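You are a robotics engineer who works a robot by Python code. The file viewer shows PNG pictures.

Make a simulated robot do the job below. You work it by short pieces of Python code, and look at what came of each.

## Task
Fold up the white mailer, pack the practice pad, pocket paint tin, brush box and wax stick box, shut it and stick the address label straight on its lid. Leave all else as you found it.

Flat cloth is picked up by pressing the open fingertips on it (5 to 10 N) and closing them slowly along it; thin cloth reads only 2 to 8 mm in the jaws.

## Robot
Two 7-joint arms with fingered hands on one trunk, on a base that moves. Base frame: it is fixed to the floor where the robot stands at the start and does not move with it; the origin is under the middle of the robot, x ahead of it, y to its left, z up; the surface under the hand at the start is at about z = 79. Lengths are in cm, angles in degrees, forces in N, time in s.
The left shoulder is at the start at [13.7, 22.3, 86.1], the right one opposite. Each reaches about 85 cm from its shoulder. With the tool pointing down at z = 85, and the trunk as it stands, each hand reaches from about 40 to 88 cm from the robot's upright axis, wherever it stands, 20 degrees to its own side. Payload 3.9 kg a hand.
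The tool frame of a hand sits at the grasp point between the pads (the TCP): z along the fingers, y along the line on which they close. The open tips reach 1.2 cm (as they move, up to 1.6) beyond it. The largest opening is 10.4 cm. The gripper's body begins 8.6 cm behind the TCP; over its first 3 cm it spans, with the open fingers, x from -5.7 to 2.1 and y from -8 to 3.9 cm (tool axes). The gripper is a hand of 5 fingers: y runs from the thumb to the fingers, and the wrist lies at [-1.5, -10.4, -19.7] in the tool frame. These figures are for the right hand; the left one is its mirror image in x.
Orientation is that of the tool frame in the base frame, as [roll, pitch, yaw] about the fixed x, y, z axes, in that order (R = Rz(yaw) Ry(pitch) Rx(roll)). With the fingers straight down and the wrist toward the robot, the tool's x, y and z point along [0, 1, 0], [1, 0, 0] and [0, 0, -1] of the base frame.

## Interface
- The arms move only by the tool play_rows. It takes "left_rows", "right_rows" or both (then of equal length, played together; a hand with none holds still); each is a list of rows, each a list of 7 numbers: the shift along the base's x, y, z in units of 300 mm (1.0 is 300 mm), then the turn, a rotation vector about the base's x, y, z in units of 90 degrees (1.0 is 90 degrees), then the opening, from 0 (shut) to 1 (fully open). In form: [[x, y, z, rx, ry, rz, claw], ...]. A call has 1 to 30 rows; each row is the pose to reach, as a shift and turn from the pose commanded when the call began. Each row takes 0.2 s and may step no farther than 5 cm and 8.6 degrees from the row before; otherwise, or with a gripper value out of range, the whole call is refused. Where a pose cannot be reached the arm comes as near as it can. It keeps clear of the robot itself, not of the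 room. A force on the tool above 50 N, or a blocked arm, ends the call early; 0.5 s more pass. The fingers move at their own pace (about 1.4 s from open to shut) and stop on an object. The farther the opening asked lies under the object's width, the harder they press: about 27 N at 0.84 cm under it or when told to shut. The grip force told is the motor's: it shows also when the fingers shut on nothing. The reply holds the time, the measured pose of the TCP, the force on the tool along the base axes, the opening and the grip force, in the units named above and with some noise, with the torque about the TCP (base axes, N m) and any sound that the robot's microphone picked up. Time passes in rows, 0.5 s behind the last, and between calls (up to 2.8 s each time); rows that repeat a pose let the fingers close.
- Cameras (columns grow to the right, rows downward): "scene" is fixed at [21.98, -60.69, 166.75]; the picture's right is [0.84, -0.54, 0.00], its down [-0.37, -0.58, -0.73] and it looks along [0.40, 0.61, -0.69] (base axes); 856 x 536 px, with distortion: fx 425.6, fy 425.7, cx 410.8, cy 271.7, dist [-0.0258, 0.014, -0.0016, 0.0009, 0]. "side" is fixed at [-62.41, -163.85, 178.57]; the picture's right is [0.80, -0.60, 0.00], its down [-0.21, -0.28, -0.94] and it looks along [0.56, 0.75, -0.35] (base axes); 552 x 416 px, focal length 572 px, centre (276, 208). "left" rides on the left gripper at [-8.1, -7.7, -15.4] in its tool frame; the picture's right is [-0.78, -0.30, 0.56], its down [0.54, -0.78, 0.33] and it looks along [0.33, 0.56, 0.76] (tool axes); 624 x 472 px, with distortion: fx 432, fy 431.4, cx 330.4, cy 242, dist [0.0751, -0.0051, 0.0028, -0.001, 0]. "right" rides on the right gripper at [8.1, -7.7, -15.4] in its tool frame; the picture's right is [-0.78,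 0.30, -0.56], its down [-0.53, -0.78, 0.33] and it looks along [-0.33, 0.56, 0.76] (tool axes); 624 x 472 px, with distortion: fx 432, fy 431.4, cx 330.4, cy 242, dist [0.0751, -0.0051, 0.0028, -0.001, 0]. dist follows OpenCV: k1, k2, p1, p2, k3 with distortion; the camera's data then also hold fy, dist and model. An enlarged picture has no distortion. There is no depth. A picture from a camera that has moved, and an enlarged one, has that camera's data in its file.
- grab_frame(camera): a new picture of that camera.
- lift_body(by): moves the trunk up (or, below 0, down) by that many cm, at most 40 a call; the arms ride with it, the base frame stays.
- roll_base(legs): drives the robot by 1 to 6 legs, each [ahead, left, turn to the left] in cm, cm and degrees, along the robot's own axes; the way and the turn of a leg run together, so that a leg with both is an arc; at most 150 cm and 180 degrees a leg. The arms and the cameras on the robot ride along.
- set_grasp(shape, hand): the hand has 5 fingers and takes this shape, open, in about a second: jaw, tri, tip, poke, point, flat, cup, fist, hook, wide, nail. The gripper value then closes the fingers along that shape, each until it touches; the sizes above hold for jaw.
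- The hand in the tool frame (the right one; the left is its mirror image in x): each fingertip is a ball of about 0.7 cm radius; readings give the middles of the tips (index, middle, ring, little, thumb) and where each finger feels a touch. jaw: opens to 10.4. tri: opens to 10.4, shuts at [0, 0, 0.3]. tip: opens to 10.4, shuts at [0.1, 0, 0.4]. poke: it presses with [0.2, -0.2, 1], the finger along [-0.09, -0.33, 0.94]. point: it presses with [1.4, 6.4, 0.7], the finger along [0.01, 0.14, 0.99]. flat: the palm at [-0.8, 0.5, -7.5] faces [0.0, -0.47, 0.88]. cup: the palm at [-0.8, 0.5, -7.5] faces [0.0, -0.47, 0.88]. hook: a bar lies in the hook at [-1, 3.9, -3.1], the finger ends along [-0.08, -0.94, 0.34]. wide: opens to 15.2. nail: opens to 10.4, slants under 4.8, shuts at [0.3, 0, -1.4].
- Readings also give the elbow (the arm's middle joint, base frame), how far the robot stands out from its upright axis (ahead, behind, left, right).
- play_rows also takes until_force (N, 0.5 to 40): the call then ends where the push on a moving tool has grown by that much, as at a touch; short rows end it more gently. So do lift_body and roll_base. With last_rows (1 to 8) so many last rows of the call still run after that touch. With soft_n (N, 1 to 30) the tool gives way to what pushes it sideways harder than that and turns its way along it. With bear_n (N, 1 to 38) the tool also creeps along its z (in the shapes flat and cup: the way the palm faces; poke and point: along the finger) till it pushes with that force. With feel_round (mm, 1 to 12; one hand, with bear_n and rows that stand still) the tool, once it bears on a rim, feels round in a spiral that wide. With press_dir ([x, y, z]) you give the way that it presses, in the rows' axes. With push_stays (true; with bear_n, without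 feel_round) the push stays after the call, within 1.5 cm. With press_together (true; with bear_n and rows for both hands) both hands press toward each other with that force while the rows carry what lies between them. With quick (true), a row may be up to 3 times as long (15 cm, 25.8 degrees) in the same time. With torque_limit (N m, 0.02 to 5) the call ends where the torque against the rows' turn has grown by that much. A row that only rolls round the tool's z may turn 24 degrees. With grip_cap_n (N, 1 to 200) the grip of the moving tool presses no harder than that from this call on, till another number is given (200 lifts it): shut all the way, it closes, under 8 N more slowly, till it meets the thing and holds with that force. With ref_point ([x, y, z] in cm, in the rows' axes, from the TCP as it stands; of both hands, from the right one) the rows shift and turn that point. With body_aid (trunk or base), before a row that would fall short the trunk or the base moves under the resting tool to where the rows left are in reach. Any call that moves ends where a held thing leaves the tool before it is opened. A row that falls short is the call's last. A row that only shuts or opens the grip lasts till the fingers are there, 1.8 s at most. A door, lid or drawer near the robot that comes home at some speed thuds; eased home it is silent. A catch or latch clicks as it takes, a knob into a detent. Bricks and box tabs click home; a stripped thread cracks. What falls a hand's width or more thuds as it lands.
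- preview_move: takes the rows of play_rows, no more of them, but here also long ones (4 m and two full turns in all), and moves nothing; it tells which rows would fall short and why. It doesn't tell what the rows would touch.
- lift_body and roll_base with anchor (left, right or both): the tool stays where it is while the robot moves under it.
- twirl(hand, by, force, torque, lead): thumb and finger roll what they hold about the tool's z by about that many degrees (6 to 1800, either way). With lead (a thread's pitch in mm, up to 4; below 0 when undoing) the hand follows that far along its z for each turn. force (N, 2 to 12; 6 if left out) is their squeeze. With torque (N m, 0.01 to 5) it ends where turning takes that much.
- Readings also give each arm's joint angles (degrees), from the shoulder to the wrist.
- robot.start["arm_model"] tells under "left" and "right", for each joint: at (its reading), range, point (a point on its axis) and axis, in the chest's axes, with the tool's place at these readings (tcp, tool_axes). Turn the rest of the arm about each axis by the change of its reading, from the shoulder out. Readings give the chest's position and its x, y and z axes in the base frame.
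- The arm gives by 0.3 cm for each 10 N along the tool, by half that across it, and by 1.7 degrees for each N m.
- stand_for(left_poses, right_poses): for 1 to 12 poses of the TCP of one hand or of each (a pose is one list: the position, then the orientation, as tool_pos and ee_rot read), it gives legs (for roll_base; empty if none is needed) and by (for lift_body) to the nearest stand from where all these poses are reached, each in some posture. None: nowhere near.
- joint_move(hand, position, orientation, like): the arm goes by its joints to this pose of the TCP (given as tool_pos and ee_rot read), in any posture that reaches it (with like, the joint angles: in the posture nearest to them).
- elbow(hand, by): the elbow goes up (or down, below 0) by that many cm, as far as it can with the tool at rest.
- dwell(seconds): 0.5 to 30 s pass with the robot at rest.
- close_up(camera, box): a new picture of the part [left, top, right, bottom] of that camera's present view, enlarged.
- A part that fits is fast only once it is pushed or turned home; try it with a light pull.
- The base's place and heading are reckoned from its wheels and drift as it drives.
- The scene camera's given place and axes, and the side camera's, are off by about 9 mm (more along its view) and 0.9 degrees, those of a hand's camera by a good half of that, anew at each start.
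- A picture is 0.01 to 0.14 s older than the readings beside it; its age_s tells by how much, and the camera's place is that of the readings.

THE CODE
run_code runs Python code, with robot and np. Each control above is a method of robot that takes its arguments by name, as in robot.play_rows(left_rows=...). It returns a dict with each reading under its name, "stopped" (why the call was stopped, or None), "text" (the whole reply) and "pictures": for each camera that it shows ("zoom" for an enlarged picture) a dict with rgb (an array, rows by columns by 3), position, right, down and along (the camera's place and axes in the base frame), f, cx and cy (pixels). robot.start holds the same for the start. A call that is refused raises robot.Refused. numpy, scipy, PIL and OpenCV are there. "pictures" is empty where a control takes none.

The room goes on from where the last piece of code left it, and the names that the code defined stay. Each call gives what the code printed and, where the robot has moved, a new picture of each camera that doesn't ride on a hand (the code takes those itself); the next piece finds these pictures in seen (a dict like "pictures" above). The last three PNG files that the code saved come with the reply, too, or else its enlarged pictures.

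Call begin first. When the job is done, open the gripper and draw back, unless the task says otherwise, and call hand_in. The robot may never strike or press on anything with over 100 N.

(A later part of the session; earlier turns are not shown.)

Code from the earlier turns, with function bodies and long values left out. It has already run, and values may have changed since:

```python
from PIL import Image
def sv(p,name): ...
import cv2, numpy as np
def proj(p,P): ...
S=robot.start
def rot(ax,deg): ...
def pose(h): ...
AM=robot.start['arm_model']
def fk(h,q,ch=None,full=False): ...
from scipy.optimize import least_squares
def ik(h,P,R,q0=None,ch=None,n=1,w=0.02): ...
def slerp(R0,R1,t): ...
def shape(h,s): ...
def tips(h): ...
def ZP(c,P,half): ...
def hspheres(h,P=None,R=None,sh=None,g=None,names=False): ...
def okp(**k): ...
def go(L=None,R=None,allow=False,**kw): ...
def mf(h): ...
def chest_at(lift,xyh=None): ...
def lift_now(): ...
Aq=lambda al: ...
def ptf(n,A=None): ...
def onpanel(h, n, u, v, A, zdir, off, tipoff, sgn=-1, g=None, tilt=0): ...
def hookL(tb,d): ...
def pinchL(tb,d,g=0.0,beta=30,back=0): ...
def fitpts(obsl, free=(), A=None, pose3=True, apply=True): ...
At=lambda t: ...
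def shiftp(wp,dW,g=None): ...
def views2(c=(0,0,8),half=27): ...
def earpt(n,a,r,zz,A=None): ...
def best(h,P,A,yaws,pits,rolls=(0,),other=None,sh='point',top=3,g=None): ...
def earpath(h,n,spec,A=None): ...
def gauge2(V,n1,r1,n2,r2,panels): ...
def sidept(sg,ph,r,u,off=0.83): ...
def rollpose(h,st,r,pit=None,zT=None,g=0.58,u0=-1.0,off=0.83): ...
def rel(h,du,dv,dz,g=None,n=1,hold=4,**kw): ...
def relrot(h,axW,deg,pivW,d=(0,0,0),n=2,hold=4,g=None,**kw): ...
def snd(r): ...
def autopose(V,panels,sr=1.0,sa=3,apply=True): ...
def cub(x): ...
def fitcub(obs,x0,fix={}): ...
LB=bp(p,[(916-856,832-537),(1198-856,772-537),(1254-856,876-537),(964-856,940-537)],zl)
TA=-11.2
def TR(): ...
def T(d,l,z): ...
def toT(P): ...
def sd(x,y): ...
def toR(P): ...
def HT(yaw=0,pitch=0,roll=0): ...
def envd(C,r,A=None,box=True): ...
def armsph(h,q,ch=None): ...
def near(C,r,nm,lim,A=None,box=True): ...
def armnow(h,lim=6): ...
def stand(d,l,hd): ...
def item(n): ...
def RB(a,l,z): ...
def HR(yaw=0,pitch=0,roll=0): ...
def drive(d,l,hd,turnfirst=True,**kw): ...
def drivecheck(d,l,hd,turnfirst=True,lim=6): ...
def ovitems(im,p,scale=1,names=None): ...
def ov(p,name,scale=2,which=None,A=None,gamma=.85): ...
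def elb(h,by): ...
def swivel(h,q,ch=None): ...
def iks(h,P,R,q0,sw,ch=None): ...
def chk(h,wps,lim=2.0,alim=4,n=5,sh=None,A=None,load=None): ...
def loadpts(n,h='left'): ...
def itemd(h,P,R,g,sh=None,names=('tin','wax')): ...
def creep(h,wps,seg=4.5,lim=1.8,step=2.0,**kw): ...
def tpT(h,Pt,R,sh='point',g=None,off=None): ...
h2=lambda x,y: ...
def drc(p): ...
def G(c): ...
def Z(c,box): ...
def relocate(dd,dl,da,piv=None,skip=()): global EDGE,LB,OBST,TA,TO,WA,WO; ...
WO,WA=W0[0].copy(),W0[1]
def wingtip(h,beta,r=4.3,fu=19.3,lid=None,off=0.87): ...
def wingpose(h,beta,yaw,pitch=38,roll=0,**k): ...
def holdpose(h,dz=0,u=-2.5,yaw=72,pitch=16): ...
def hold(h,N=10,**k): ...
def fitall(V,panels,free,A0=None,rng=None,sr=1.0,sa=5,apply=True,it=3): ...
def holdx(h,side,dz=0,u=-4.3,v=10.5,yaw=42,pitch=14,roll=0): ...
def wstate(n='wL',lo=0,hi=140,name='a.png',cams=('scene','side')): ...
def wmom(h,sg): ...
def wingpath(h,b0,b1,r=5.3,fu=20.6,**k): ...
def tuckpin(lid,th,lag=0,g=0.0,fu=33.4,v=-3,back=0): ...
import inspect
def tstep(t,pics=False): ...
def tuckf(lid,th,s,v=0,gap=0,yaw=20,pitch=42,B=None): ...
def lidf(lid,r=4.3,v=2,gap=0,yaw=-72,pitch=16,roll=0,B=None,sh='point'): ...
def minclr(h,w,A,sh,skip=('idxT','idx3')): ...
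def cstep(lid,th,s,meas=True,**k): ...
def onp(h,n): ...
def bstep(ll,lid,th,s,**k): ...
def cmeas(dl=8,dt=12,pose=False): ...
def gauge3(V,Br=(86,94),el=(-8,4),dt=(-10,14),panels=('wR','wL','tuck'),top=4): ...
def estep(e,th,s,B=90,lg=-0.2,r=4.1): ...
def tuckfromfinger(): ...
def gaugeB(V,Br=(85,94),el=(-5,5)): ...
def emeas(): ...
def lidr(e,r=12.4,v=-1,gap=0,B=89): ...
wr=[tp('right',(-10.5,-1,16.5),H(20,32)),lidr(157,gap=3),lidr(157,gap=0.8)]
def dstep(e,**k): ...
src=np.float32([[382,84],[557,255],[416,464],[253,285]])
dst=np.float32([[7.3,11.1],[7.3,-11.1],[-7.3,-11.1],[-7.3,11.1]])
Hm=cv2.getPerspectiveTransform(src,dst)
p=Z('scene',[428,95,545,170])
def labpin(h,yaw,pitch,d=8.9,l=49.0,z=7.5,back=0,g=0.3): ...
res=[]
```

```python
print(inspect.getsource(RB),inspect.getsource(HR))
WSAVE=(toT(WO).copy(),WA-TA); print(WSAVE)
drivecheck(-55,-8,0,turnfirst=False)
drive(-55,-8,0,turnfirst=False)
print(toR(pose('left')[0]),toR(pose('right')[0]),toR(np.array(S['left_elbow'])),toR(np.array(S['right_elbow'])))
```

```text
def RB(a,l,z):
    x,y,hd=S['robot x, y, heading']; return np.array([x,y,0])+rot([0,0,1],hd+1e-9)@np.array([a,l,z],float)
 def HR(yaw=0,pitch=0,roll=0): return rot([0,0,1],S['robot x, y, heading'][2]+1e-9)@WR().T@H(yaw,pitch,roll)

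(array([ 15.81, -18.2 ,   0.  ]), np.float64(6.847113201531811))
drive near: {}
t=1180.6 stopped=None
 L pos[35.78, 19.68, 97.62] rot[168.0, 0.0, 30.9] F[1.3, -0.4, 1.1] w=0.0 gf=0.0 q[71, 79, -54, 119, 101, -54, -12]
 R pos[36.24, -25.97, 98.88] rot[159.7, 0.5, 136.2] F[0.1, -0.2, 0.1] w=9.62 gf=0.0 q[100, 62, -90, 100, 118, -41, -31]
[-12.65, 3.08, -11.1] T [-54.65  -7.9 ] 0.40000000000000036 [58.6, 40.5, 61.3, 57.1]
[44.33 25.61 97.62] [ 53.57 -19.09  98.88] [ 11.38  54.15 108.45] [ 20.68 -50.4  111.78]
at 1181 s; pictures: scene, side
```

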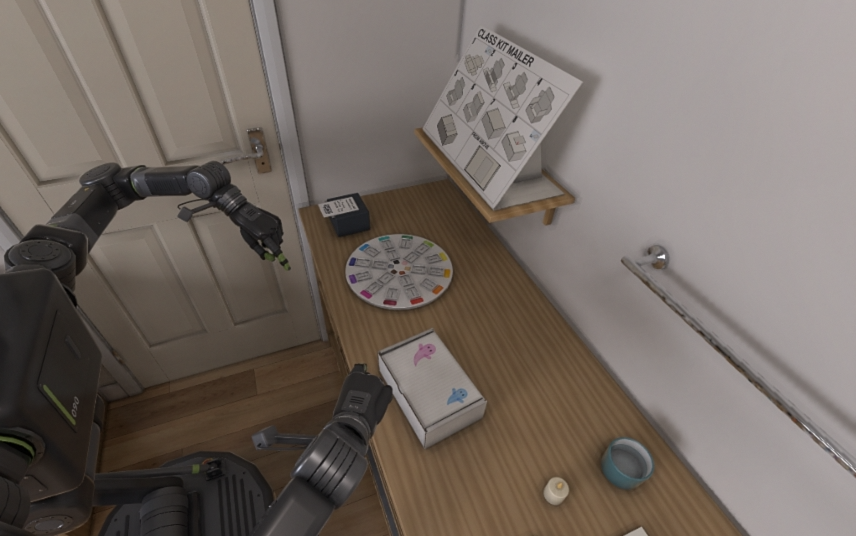

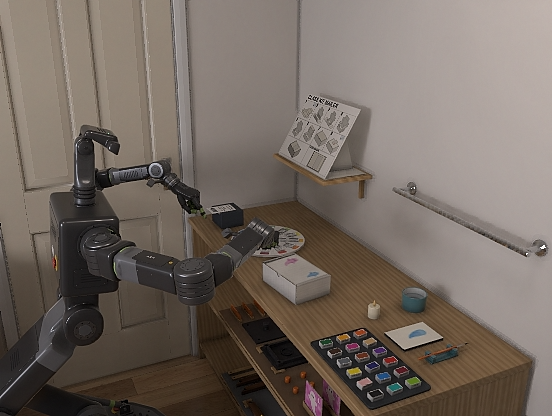

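```python
wl=[(RB(42,16,100),HR(-30,30),1.0)]
chk('left',wl); go(L=wl,show=False)
elb('left',-22)
shape('right','tri')
wr=[(RB(52,-22,100),HR(5,50),0.3),(RB(54,-24,98),HR(-20,70),0.3)]
chk('right',wr); go(R=wr)
elb('right',-18)
print(S['stands out'],toR(np.array(S['left_elbow'])),toR(np.array(S['right_elbow'])),S['right_fingertips'])
sv(G('right'),'a.png')
```

```text
0 [63, 74, -51, 143, 46, -49, 49] err 0.5 {}
PREVIEW: left hand would fall short: row 5 (row 5: joint 4 at its end (1 is at the shoulder); short by 0.3 cm and 1.0 degrees; the last pose is in reach with the trunk moved by 5.0 cm; with body_aid the robot looks for a place from which the rows are in reach)
left 
Traceback (most recent call last):
  File "code223", line 3, in <module>
    chk('left',wl); go(L=wl,show=False)
                    ~~^^^^^^^^^^^^^^^^^
  File "code23", line 10, in go
    if not okp(L=L,R=R): raise Stop('not in reach')
                         ^^^^^^^^^^^^^^^^^^^^^^^^^^
Stop: not in reach
at 1181 s; pictures: scene, side
```

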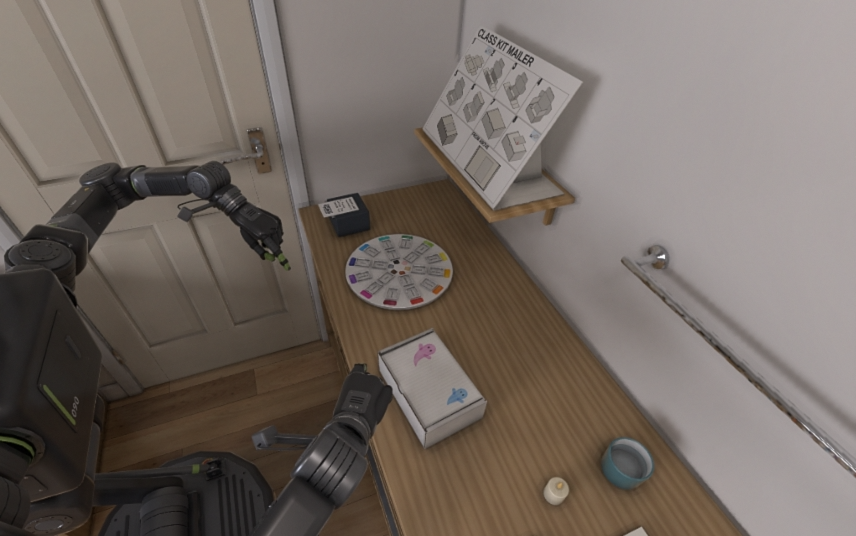

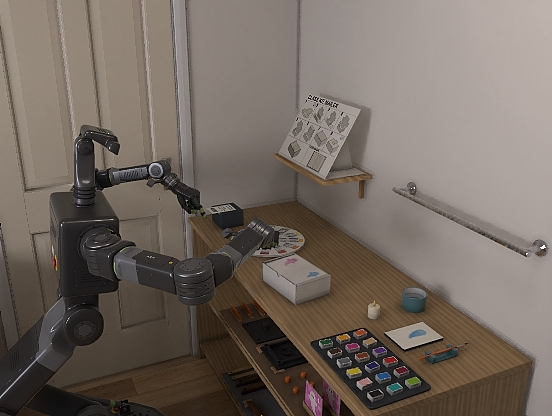

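```python
wl=[(RB(42,8,97),HR(-55,18),1.0)]
chk('left',wl); go(L=wl,show=False)
elb('left',-16)
shape('right','tri')
wr=[(RB(56,-22,99),HR(5,50),0.3),(RB(58,-26,98),HR(-20,70),0.3)]
chk('right',wr); go(R=wr)
elb('right',-14)
print(S['stands out'],toR(np.array(S['left_elbow'])),toR(np.array(S['right_elbow'])),S['right_fingertips'])
sv(G('right'),'a.png')
```

```text
0 [82, 59, -70, 130, 74, -48, 20] err 0.0 {}
elbow [-31.9  28.1   8.6] [ 42.  26. -16. 130.  62. -91.   1.] None
0 [79, 64, -85, 127, -11, -58, 92] err 0.0 {}
1 [72, 50, -92, 116, -40, -91, 101] err 0.0 {}
t=1189.4 stopped=None
 L pos[30.21, 2.85, 96.92] rot[161.8, 0.1, 24.0] F[0.6, 0.4, -0.3] w=0.0 gf=0.1 q[42, 26, -16, 130, 62, -91, 2]
 R pos[39.19, -33.56, 97.93] rot[110.4, -0.1, 58.6] F[0.7, 0.4, 0.7] w=2.98 gf=0.0 q[60, 50, -77, 117, -44, -86, 95]
 right joints allow a turn about the tool's z of: [170.0, -310.0]
elbow [-39.  -46.4   5.6] [ 27.  32. -32. 117. -56. -60.  72.] None
[60.7, 40.5, 42.9, 46.1] [22.91 35.75 87.98] [ 15.42 -38.61  84.64] [[0.76, 2.32, 0.39], [-0.95, 2.33, 0.41], [-2.53, -0.69, -5.54], [-3.71, -0.82, -6.21], [-0.02, -2.4, 0.3]]
at 1191 s; pictures: scene, side, a.png
```

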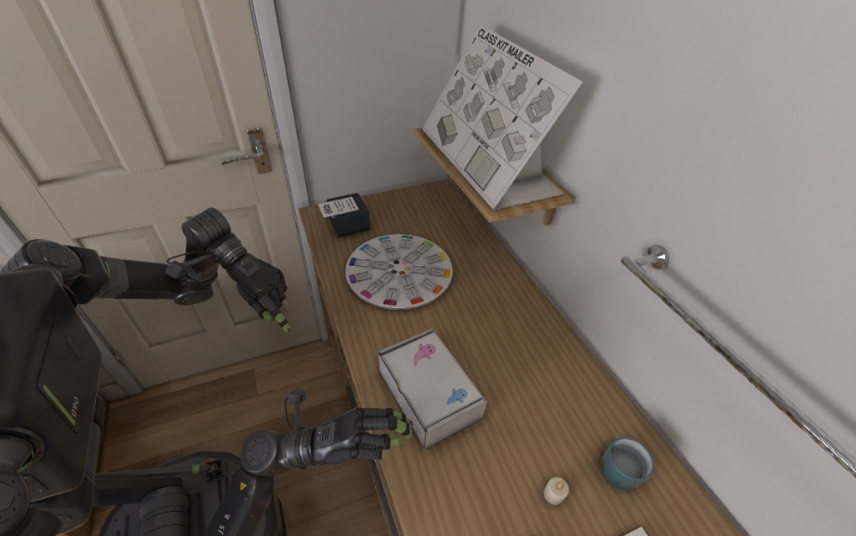

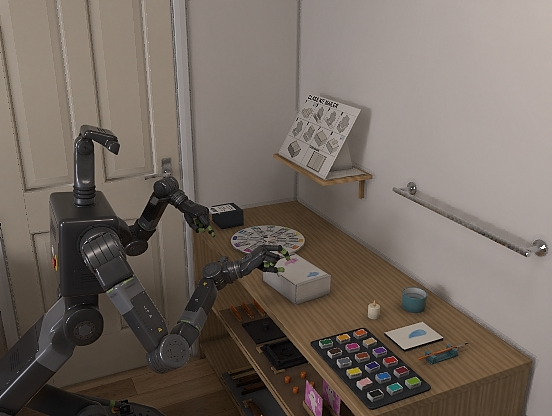

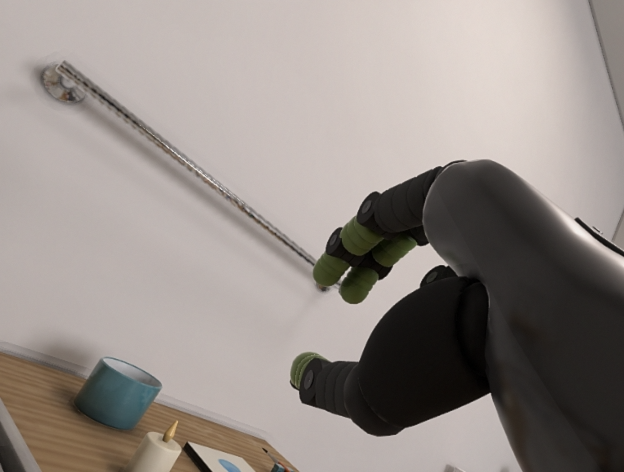

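```python
Lc=LB.mean(0)
pa,pb=ZP('scene',Lc,11),ZP('side',Lc,9)
def drawpoly(p,Q,name=None,scale=1,col=(255,0,0),im=None):
    if im is None:
        im=p['rgb'].copy()
        if scale!=1: im=cv2.resize(im,None,fx=scale,fy=scale,interpolation=cv2.INTER_CUBIC)
    Q=np.array(Q); Q=np.vstack([np.linspace(Q[i],Q[(i+1)%len(Q)],6) for i in range(len(Q))]); uv=(proj(p,Q)+.5)*scale-.5
    for a,b in zip(uv[:-1],uv[1:]):
        if a[0]>-2000 and b[0]>-2000: cv2.line(im,tuple((a*8).astype(int)),tuple((b*8).astype(int)),col,1,cv2.LINE_AA,3)
    if name: Image.fromarray(im).save(name)
    return im
drawpoly(pa,LB,'a.png'); drawpoly(pb,LB,'b.png'); LAB0=(pa,pb)
w=drivecheck(-48,16,45,turnfirst=True,lim=8)
if not w or min(x[1] for x in w.values())>3:
    drive(-48,16,45,turnfirst=True)
    drawpoly(G('right'),LB,'c.png',scale=1.5)
```

```text
drive near: {'table': ('relbow', 5.2), 'lwall': ('lelbow', 0.2), 'handle': ('llit1', 4.6)}
at 1191 s; pictures: a.png, b.png
```

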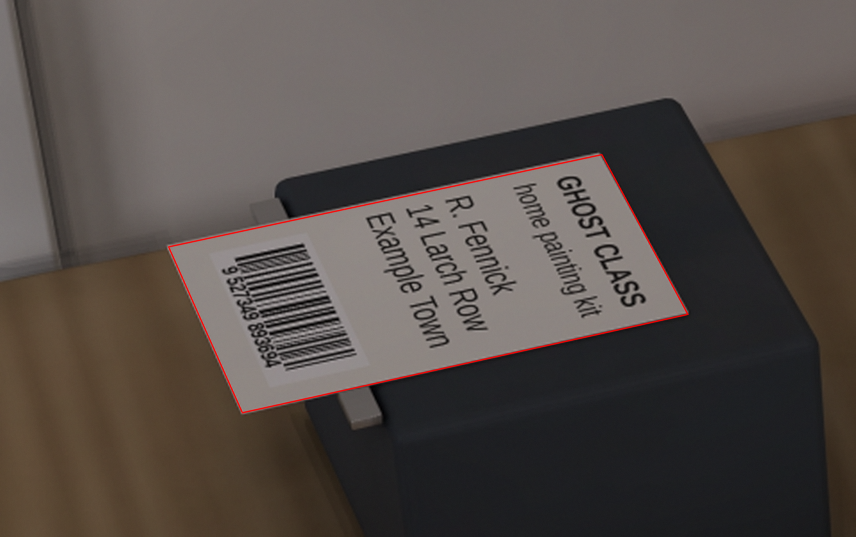

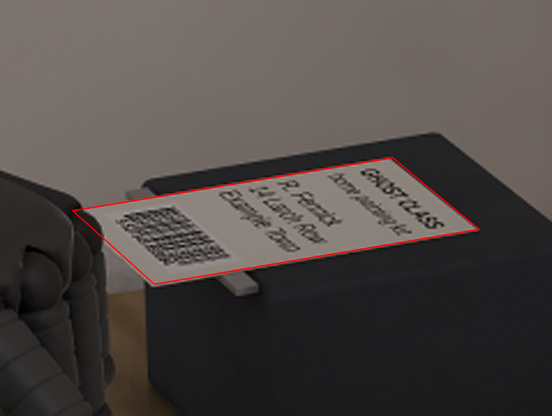

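```python
ch=chest_at(20,stand(-46,10,45))
for w in (labpin('right',20,82,back=6),labpin('right',20,82),labpin('right',20,70,z=17,d=6)):
    s=ik('right',w[0],w[1],q0=[40,30,-50,80,-60,-60,90],ch=ch); pts=fk('right',s[0][0],ch,True)[2]; e=envd(*armsph('right',s[0][0],ch)[:2],box=False)
    print(s[0][0].round(),round(s[0][1]),np.linalg.norm(pts[1]-pts[5]).round(),min((round(float(v.min()),1),k) for k,v in e.items()),toT(s[0][2]).round())
w=drivecheck(-46,10,45,turnfirst=True,lim=8)
if not w or min(x[1] for x in w.values())>2.5:
    drive(-46,10,45,turnfirst=True)
    drawpoly(G('right'),LB,'c.png',scale=1.5)
```

```text
[ 35.   5. -55.  76. -93. -78.  98.] 28 52.0 (8.6, 'table') [-14.   8.   3.]
[ 43.   6. -57.  63. -89. -76. 106.] 29 56.0 (6.0, 'table') [-12.  11.   6.]
[ 44.   6. -50.  89. -70. -74.  75.] 29 48.0 (6.7, 'table') [-11.  11.   6.]
drive near: {'table': ('relbow', 3.5), 'lwall': ('lelbow', 6.2)}
t=1195.2 stopped=None
 L pos[30.03, 49.15, 96.98] rot[161.9, 0.1, 68.9] F[0.4, -0.3, 0.1] w=0.0 gf=0.0 q[42, 26, -16, 130, 62, -91, 2]
 R pos[62.17, 29.79, 97.98] rot[110.3, 0.1, 103.6] F[-0.1, -0.6, -0.2] w=2.98 gf=0.0 q[27, 32, -32, 117, -56, -60, 72]
[-0.29, 18.68, 33.6] T [-45.65   9.85] 45.1 [60.9, 40.5, 43.0, 46.1]
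at 1195 s; pictures: scene, side, c.png
```

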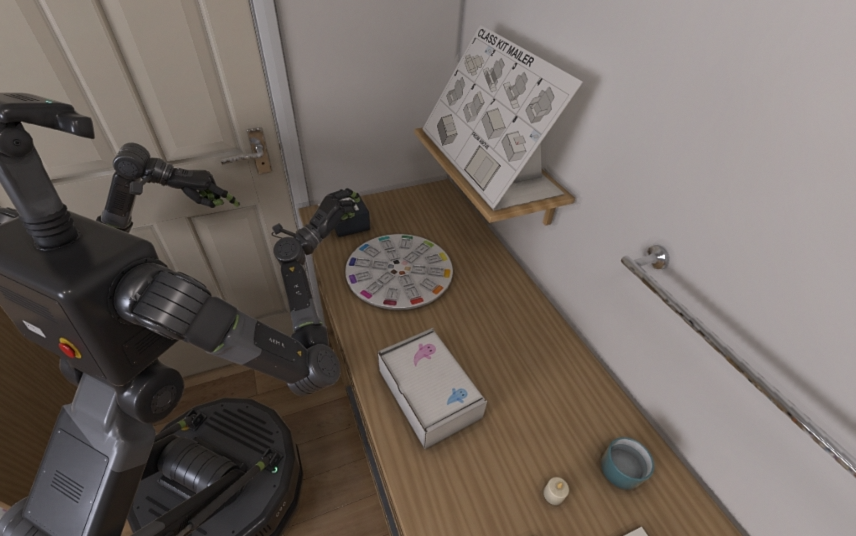

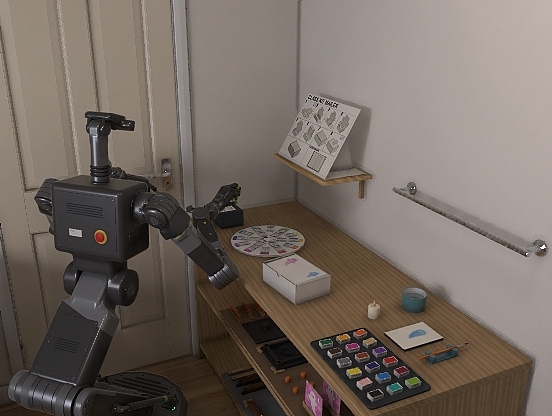

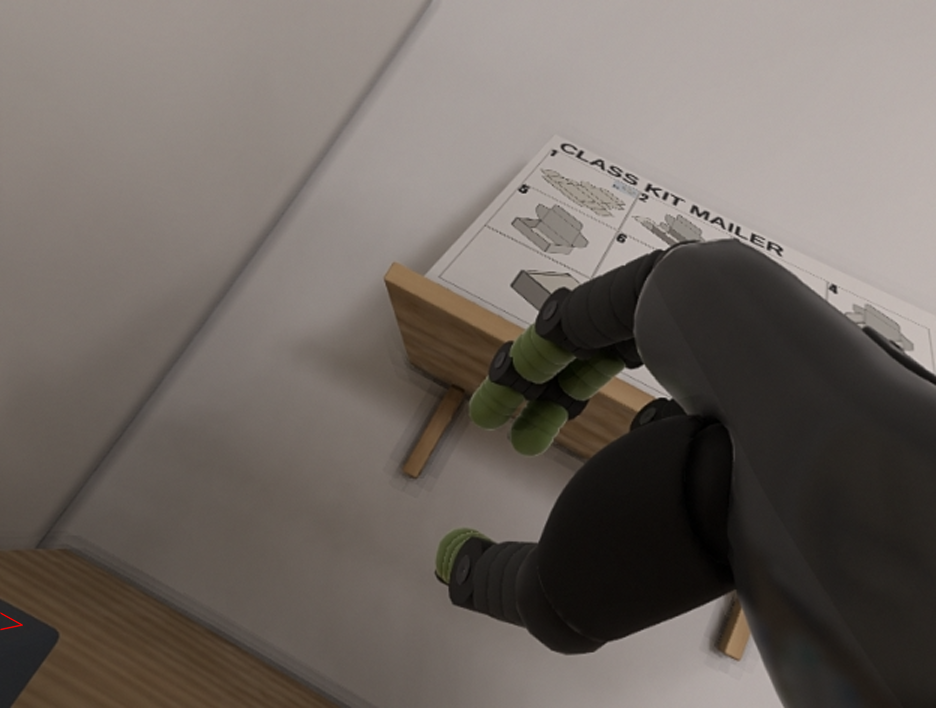

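```python
wr=[(T(3,40,16),HT(22,55),0.3),(T(2,46,12),HT(20,50),0.3)]
chk('right',wr)
creep('right',wr,seg=7,lim=1.8)
P1=G('right'); drawpoly(P1,LB,'a.png',scale=2); PL1=G('left'); drawpoly(PL1,LB,'b.png',scale=1.5)
```

```text
0 [42, 19, -54, 115, -48, -90, 64] err 0.0 {'table/elb': 3.1}
1 [47, 10, -58, 99, -45, -92, 70] err 0.0 {}
[ 8.1 36.4 17.3] elbow [-10.  -1.   4.] [ 29  21 -38 118 -54 -70  62] [('table', 'elbow', 4.8)] [0.4, -0.5, 0.6]
[ 3.1 40.  16.1] elbow [-13.   5.   3.] [ 33  11 -43 115 -54 -80  56] [] [0.9, -1.1, -0.1]
[ 2.4 43.  14. ] elbow [-13.   7.   4.] [ 36   8 -47 108 -54 -84  60] [] [0.4, 0.6, 0.6]
[ 2.  46.1 11.9] elbow [-14.  10.   4.] [ 38   4 -47  99 -54 -83  62] [] [0.1, -0.7, 0.5]
at 1200 s; pictures: scene, side, a.png, b.png
```

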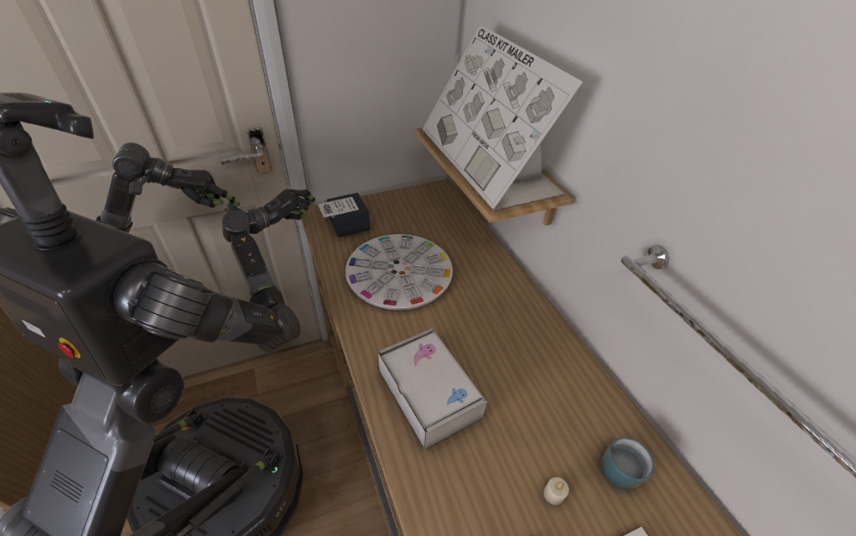

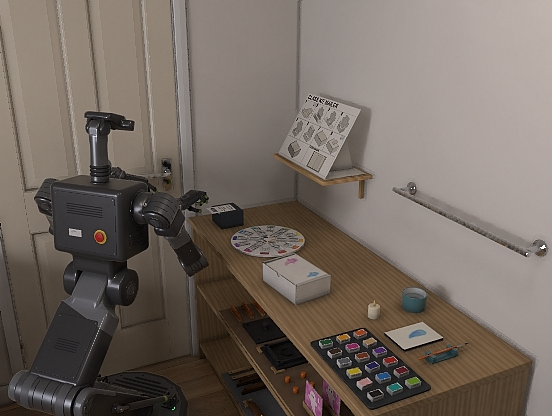

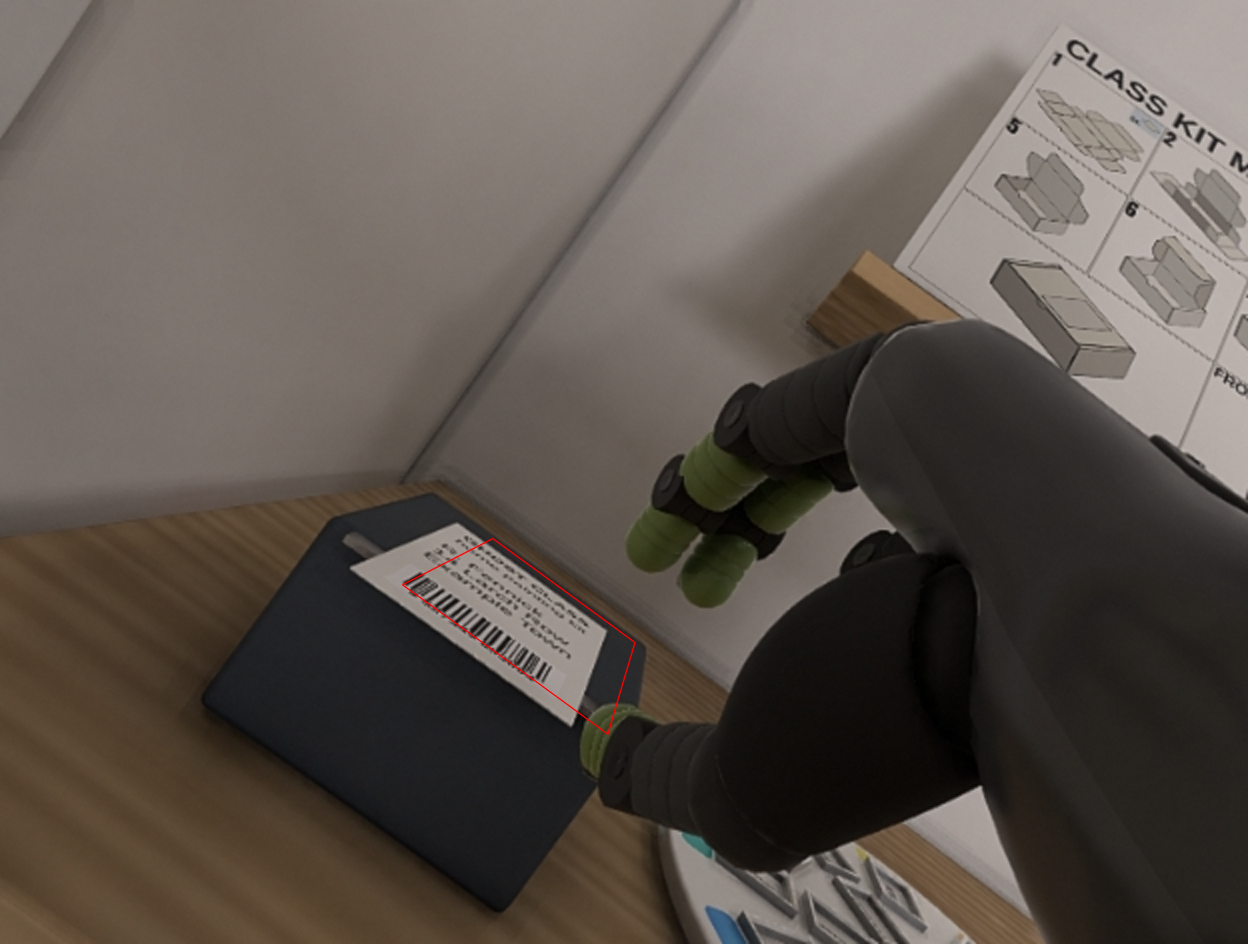

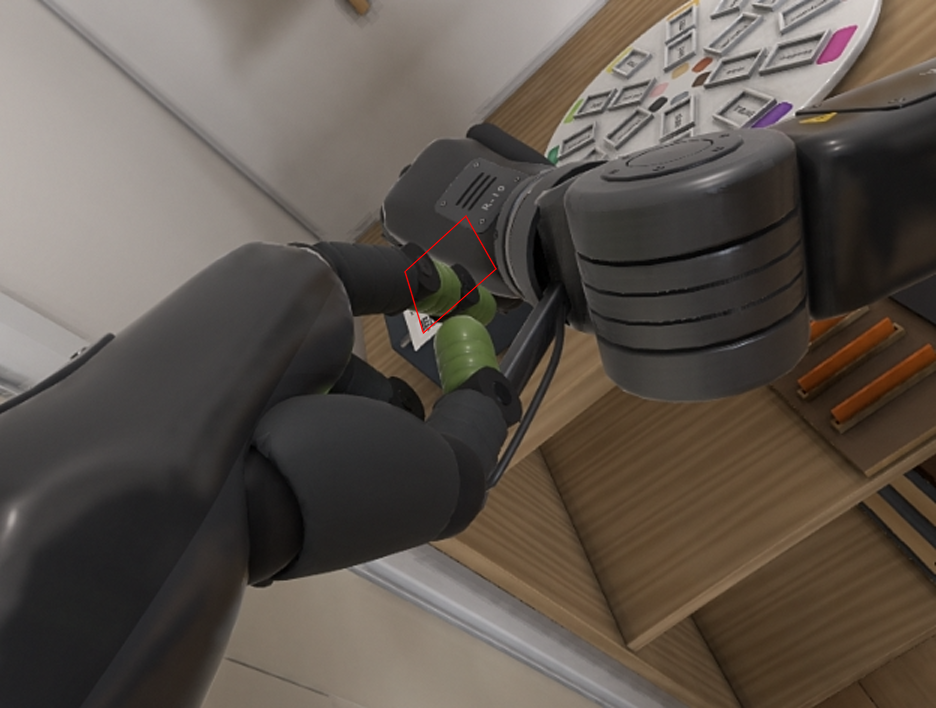

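```python
def fitlab(obs,freez=True):
    c=LB.mean(0)
    def f(x):
        X=(LB-c)@rot([0,0,1],x[2]+1e-9).T+c+TR()@np.array([x[0],x[1],x[3]]); o=[]
        for p,k,px in obs: o+=list((proj(p,X[k])[0]-px)/p['f']*np.linalg.norm(X[k]-p['position']))
        return np.r_[o,x[3]*(0.05 if freez else 100)]
    s=least_squares(f,np.zeros(4)); print(s.x.round(2),np.abs(s.fun[:-1]).max().round(2)); return s.x
sc=lambda x,y,s=2:np.array([(x+.5)/s-.5,(y+.5)/s-.5])
OB1=[(P1,0,sc(351,568)),(P1,1,sc(457,523)),(P1,2,sc(606,629)),(P1,3,sc(572,725))]
x=fitlab(OB1); x2=fitlab(OB1,False)
def armarm(wp=None,q=None):
    A=[hspheres('left',names=True),armsph('left',S['left_joint angles'])]; B=[hspheres('right',*(wp[:2] if wp else (None,None)),names=True),armsph('right',S['right_joint angles'] if q is None else q)]
    best=[]
    for a in A:
        for b in B:
            D=np.linalg.norm(a[0][:,None]-b[0][None],axis=2)-a[1][:,None]-b[1][None]; i,j=np.unravel_index(D.argmin(),D.shape); best.append((round(float(D[i,j]),1),a[2][i],b[2][j]))
    return min(best)
print(armarm(),toT(pose('left')[0]))
```

```text
[-1.44  1.23  1.25  0.05] 0.04
[-1.32  1.24  1.24  0.  ] 0.04
(1.4, 'idxT', 'wrist1') [-22.15  45.74  17.77]
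at 1200 s; pictures: none, as the robot has not moved
```

```python
relocate(-1.4,1.23,1.25,piv=LB.mean(0))
Pl,Rl=pose('left'); print(toT(Pl),S['left_force'],S.get('left_touch'))
wl=[(Pl+TR()@np.array([-5,-1,7.]),Rl,1.0)]
chk('left',wl,alim=8); print(okp(L=wl))
wl2=[(Pl+TR()@np.array([-6,-2,5.]),HR(-65,5),1.0)]
chk('left',wl2,alim=8); print(okp(L=wl2))
```

```text
[-20.84  45.26  17.77] [-0.2, -0.4, 0.1] None
0 [53, 31, -10, 135, 75, -99, 13] err 0.0 {'lwall/elb': 1.7}
True
0 [58, 26, -15, 129, 81, -111, 8] err 0.0 {'lwall/elb': 1.8}
True
at 1200 s; pictures: scene, side
```

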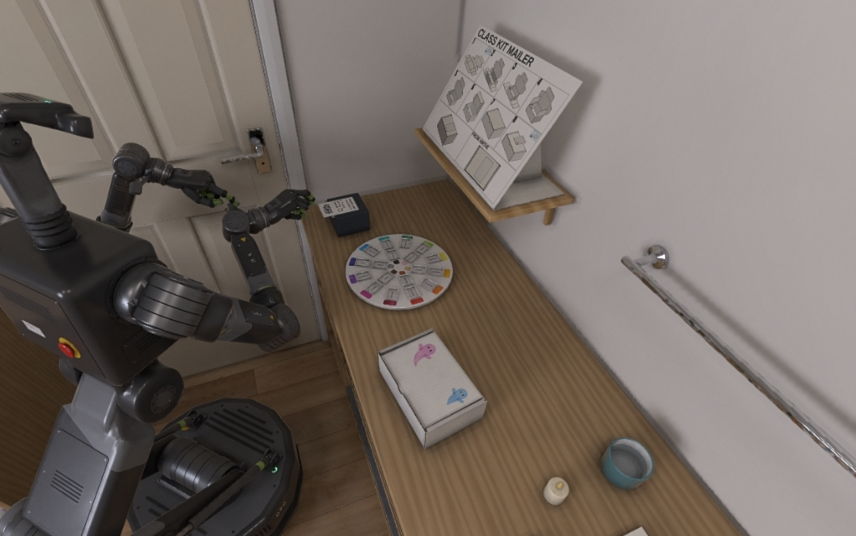

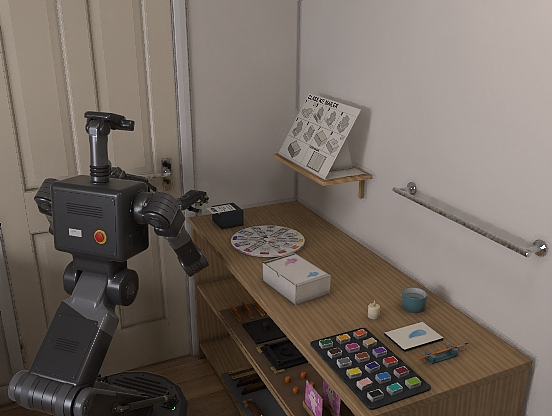

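```python
print(armnow('left',9),toT(tips('left')[0]))
for dv,R_ in (([-7,-4,0],Rl),([-7,-6,3],Rl),([-4,-2,0],HR(-70,0)),([-6,-6,0],HR(-75,5)),([-6,-8,4],HR(-80,10))):
    w=(Pl+TR()@np.array(dv,float),R_,1.0); print(dv,toT(w[0]+w[1]@np.array([-1.4,6.28,0])).round(),end=' '); chk('left',[w],alim=9)
```

```text
[('lwall', 'elbow', 5.6)] [-15.22  42.84  19.75]
[-7, -4, 0] [-22.  39.  20.] 0 [36, 30, -8, 143, 68, -95, 7] err 0.9 {'lwall/elb': 5.8}
[-7, -6, 3] [-22.  37.  23.] 0 [46, 29, -12, 143, 71, -99, 15] err 1.7 {'lwall/elb': 3.9}
[-4, -2, 0] [-20.  39.  18.] 0 [53, 22, -20, 125, 74, -112, -2] err 0.0 {'lwall/elb': 4.0}
[-6, -6, 0] [-22.  35.  18.] 0 [49, 23, -18, 133, 78, -108, 0] err 0.0 {'lwall/elb': 4.6}
[-6, -8, 4] [-23.  32.  23.] 0 [55, 23, -18, 133, 86, -104, 2] err 0.0 {'lwall/elb': 3.3}
at 1200 s; pictures: none, as the robot has not moved
```

```python
print(toT(LB).round(2))
LP=dict(d=8.9,l=49.0,z=7.55)
wr=[labpin('right',20,82,back=6,g=0.25,**LP)]
chk('right',wr+[labpin('right',20,82,back=0,g=0.25,**LP)],lim=3,alim=5)
cur=pose('right')
for t in (0.15,0.3,0.6,1): print(armarm((cur[0]+(wr[0][0]-cur[0])*t,slerp(cur[1],wr[0][1],t))))
creep('right',wr,seg=4.5,lim=1.8); print(armarm())
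P2=G('right'); drawpoly(P2,LB,'a.png',scale=2); drawpoly(ZP('scene',LB.mean(0)-TR()@[4,0,0],13),LB,'b.png');drawpoly(ZP('side',LB.mean(0)-TR()@[4,0,0],11),LB,'c.png')
```

```text
[[ 7.64 52.7   7.55]
 [19.01 52.85  7.55]
 [19.05 45.34  7.55]
 [ 7.75 45.23  7.55]]
0 [33, 2, -51, 74, -98, -74, 99] err 0.0 {}
1 [38, 0, -46, 61, -101, -69, 108] err 0.0 {'label/thb': 0.5, 'disp/thb': 1.2, 'table/wri': 2.5}
(1.9, 'idxT', 'fore')
(1.9, 'idxT', 'fore')
(1.9, 'idxT', 'fore')
(1.9, 'idxT', 'fore')
[ 3.3 45.7 10.9] elbow [-13.   8.   4.] [ 37   6 -53  94 -65 -80  74] [] [0.1, 0.2, 0.3]
[ 3.1 46.1  9.9] elbow [-13.   8.   4.] [ 37   7 -58  85 -78 -80  86] [] [0.4, -0.6, -0.3]
[ 3.2 46.9  8.6] elbow [-12.   8.   5.] [ 39   6 -62  74 -88 -82  98] [] [0.0, 0.8, -0.9]
(11.3, 'idxT', 'palmT')
at 1203 s; pictures: scene, side, a.png, b.png, c.png
```

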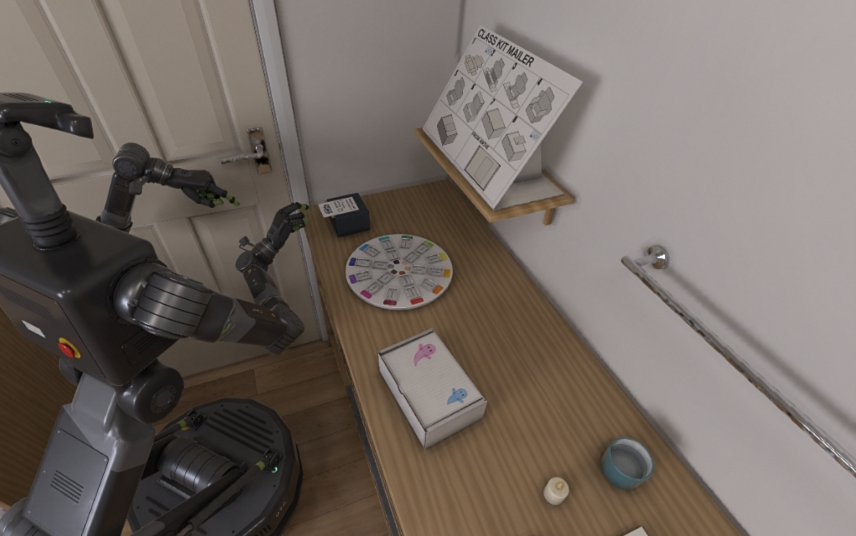

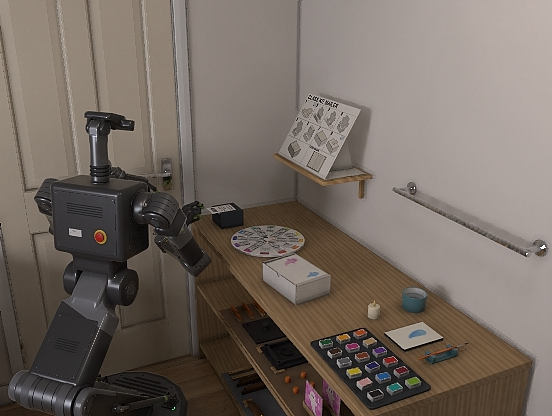

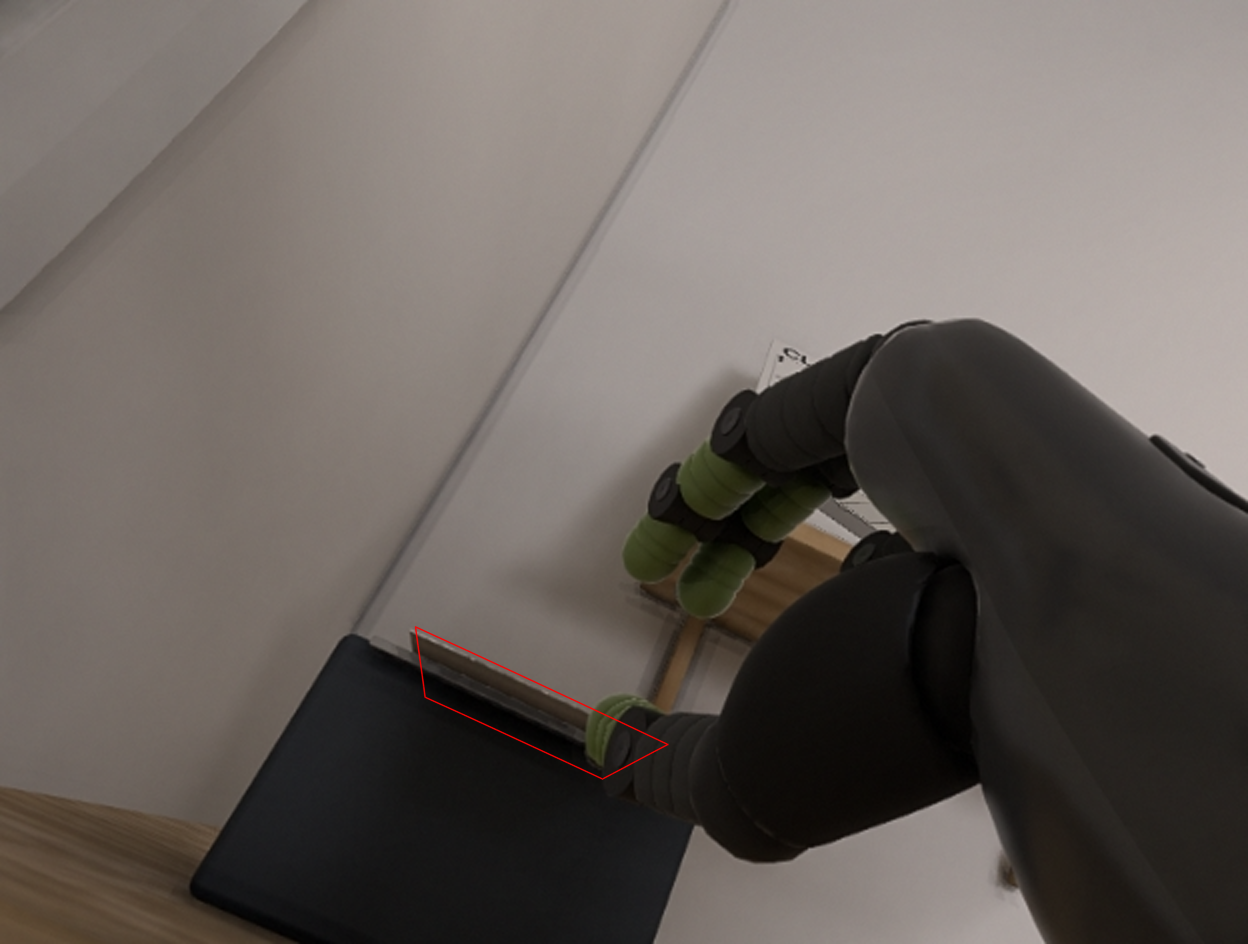

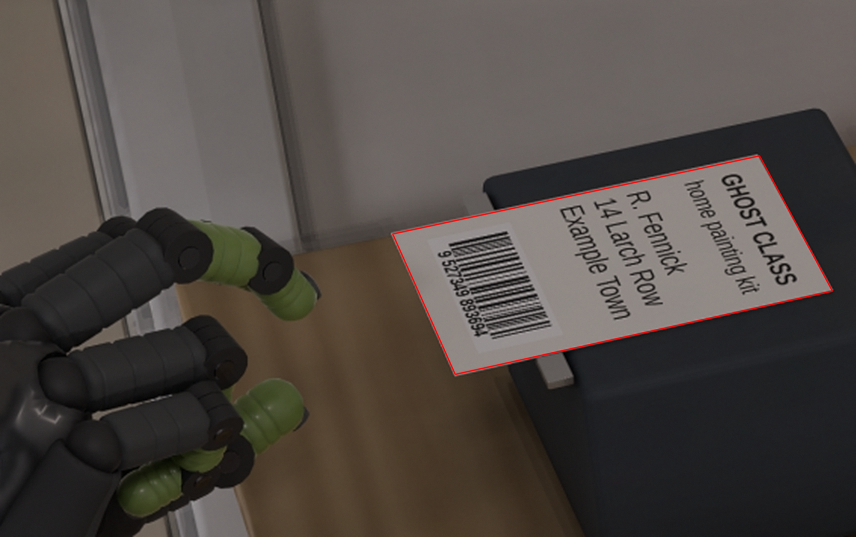

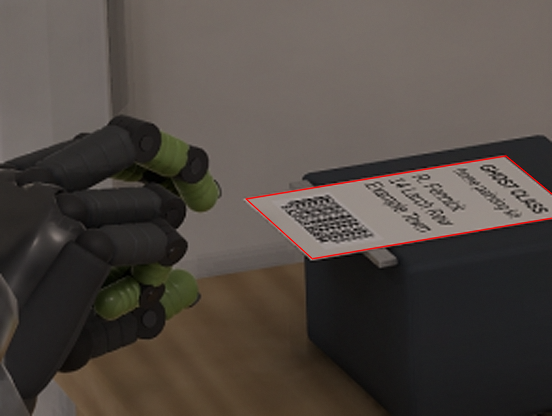

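```python
creep('left',[(Pl+TR()@np.array([-6,-6,1.]),HR(-75,5),1.0)],seg=4.5,lim=2.5); print(armarm())
p=Z('right',[170,290,330,400]); Image.fromarray((255*(p['rgb']/255.)**0.65).astype(np.uint8)).save('a.png')
drawpoly(G('left'),LB,'b.png',scale=1.5)
```

```text
[-23.9  42.2  18.4] elbow [-53.  54.  11.] [ 48  28 -19 132  72 -98   2] [('lwall', 'elbow', 3.9)] [0.4, 0.4, 0.0]
[-26.8  39.2  18.8] elbow [-53.  57.  15.] [ 56  33 -26 133  84 -97   3] [('lwall', 'elbow', 1.1)] [-0.1, 0.8, 0.3]
Traceback (most recent call last):
  File "code232", line 2, in <module>
    creep('left',[(Pl+TR()@np.array([-6,-6,1.]),HR(-75,5),1.0)],seg=4.5,lim=2.5); print(armarm())
    ~~~~~^^^^^^^^^^^^^^^^^^^^^^^^^^^^^^^^^^^^^^^^^^^^^^^^^^^^^^^^^^^^^^^^^^^^^^^
  File "code131", line 9, in creep
    if o and min(k[2] for k in o)<lim: raise Stop('arm near')
                                       ^^^^^^^^^^^^^^^^^^^^^^
Stop: arm near
at 1206 s; pictures: scene, side
```

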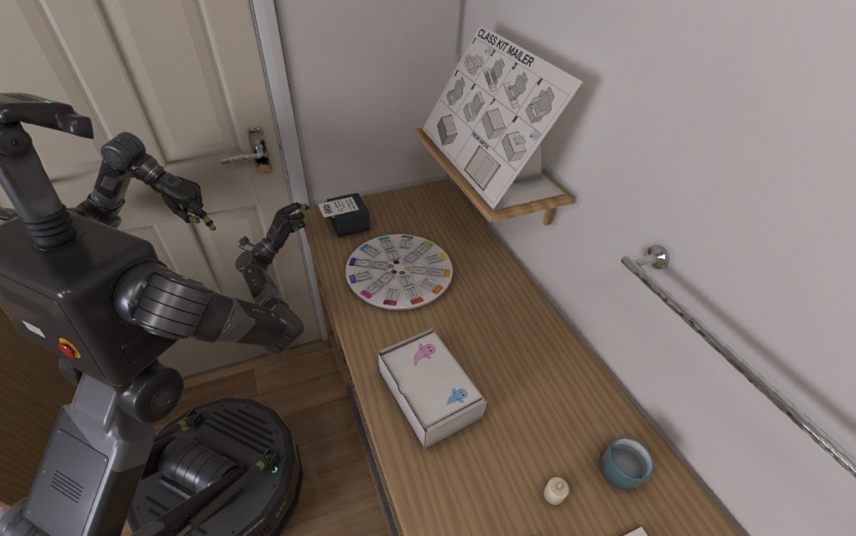

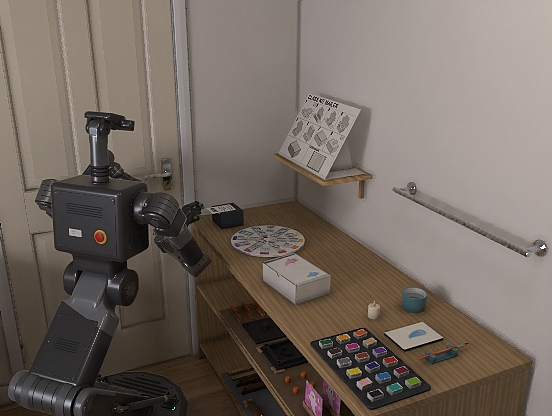

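```python
elb('left',-4); print(armnow('left',9),S['left_force'],armarm())
p=Z('right',[170,290,330,400]); Image.fromarray((255*(p['rgb']/255.)**0.65).astype(np.uint8)).save('a.png')
drawpoly(G('left'),LB,'b.png',scale=1.5)
```

```text
elbow [-49.6  53.2  11.2] [  51.   22.  -18.  133.   79. -109.    1.] None
[('lwall', 'elbow', 4.6)] [0.1, 0.4, 0.0] (13.8, 'idxT', 'fore')
at 1207 s; pictures: scene, side, a.png, b.png
```

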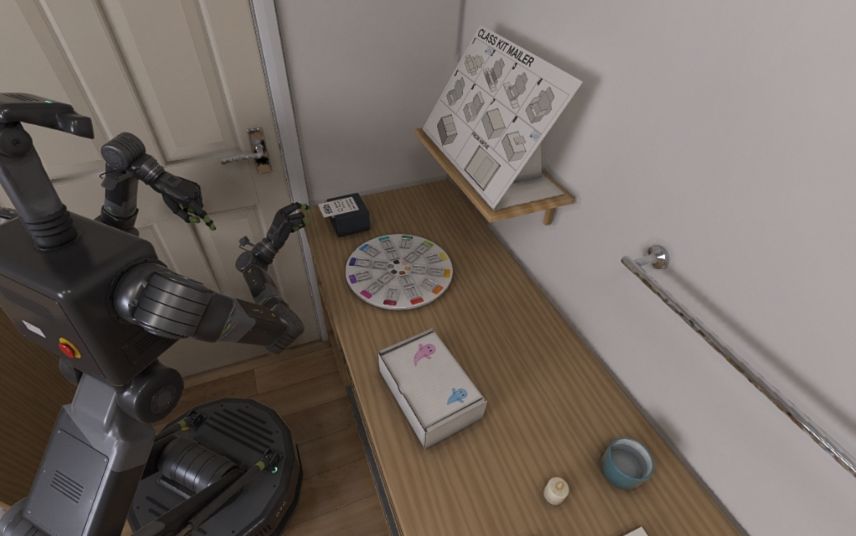

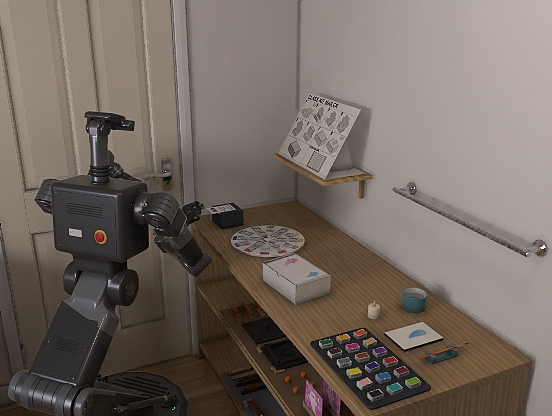

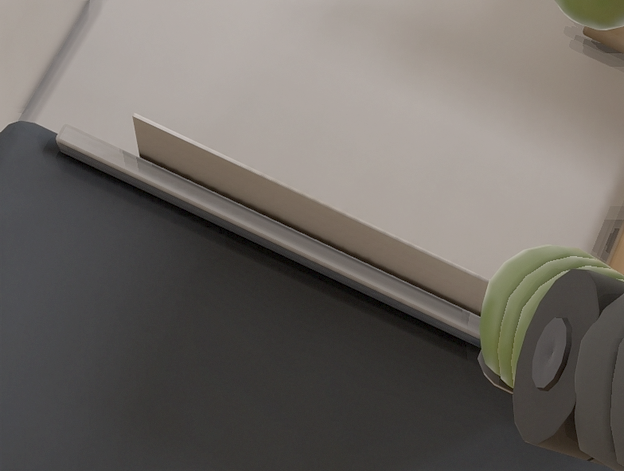

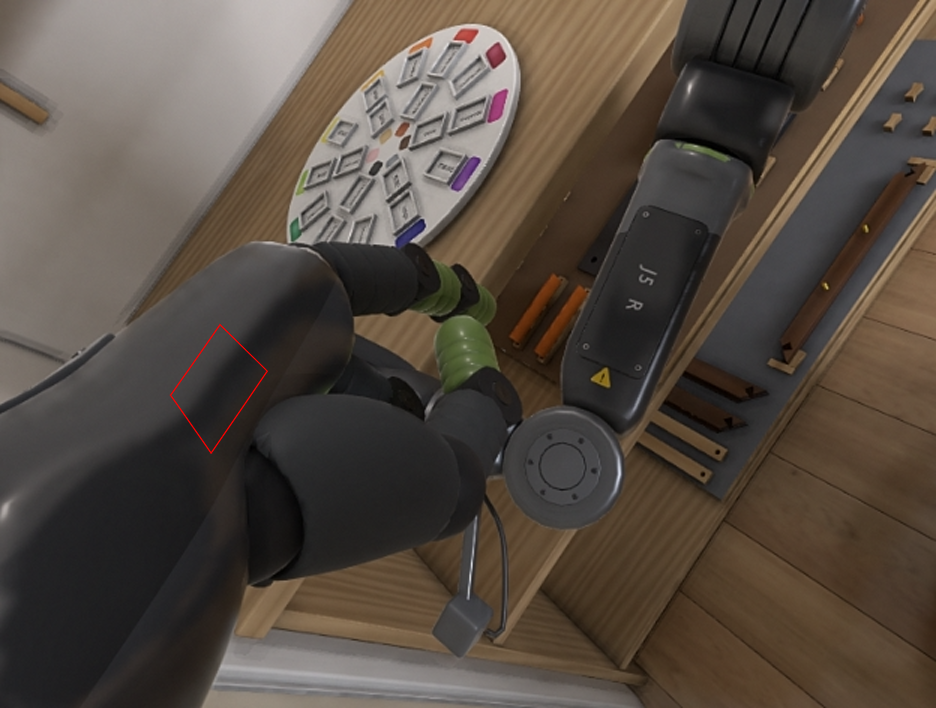

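```python
def labpin(h,yaw,pitch,d=8.9,l=49.0,z=7.5,back=0,g=0.3):
    R=HT(yaw,pitch); return (T(d,l,z)-R@np.array([0,-0.15,0.35+back]),R,g)
LP=dict(d=8.75,l=49.0,z=7.5)
go(R=[labpin('right',20,84,back=2.5,g=0.2,**LP)],step=1.0,hold=1,show=False)
r=go(R=[labpin('right',20,84,back=0,g=0.2,**LP)],step=0.4,hold=3,until_force=3,show=True)
print(toT(tips('right')).round(2),armnow('right',6),mf('right'))
p=Z('right',[200,220,420,400]); Image.fromarray((255*(p['rgb']/255.)**0.65).astype(np.uint8)).save('a.png')
drawpoly(ZP('scene',LB.mean(0)-TR()@[4,0,0],13),LB,'b.png');drawpoly(ZP('side',LB.mean(0)-TR()@[4,0,0],11),LB,'c.png')
```

```text
t=1210.0 stopped=None
 L pos[23.12, 44.21, 97.86] rot[174.9, 0.3, 48.7] F[0.2, 0.3, 0.0] w=0.0 gf=0.0 q[51, 22, -18, 133, 79, -109, 2]
 R pos[59.25, 47.45, 86.81] rot[95.8, -0.1, 99.7] F[0.1, 0.7, 0.3] w=2.33 gf=0.0 q[44, 4, -61, 60, -89, -80, 109]
 left_mean force: [0.08, -0.35, 0.04] | right_mean force: [-0.28, 0.01, 0.05] | right joints allow a turn about the tool's z of: [70.0, -300.0]
[[ 8.63 49.72  9.47]
 [ 9.16 48.09  9.45]
 [ 3.97 44.51  7.63]
 [ 3.74 43.17  7.57]
 [ 8.43 48.83  5.87]] [] [-0.28 -0.01  0.05]
at 1210 s; pictures: scene, side, a.png, b.png, c.png
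```

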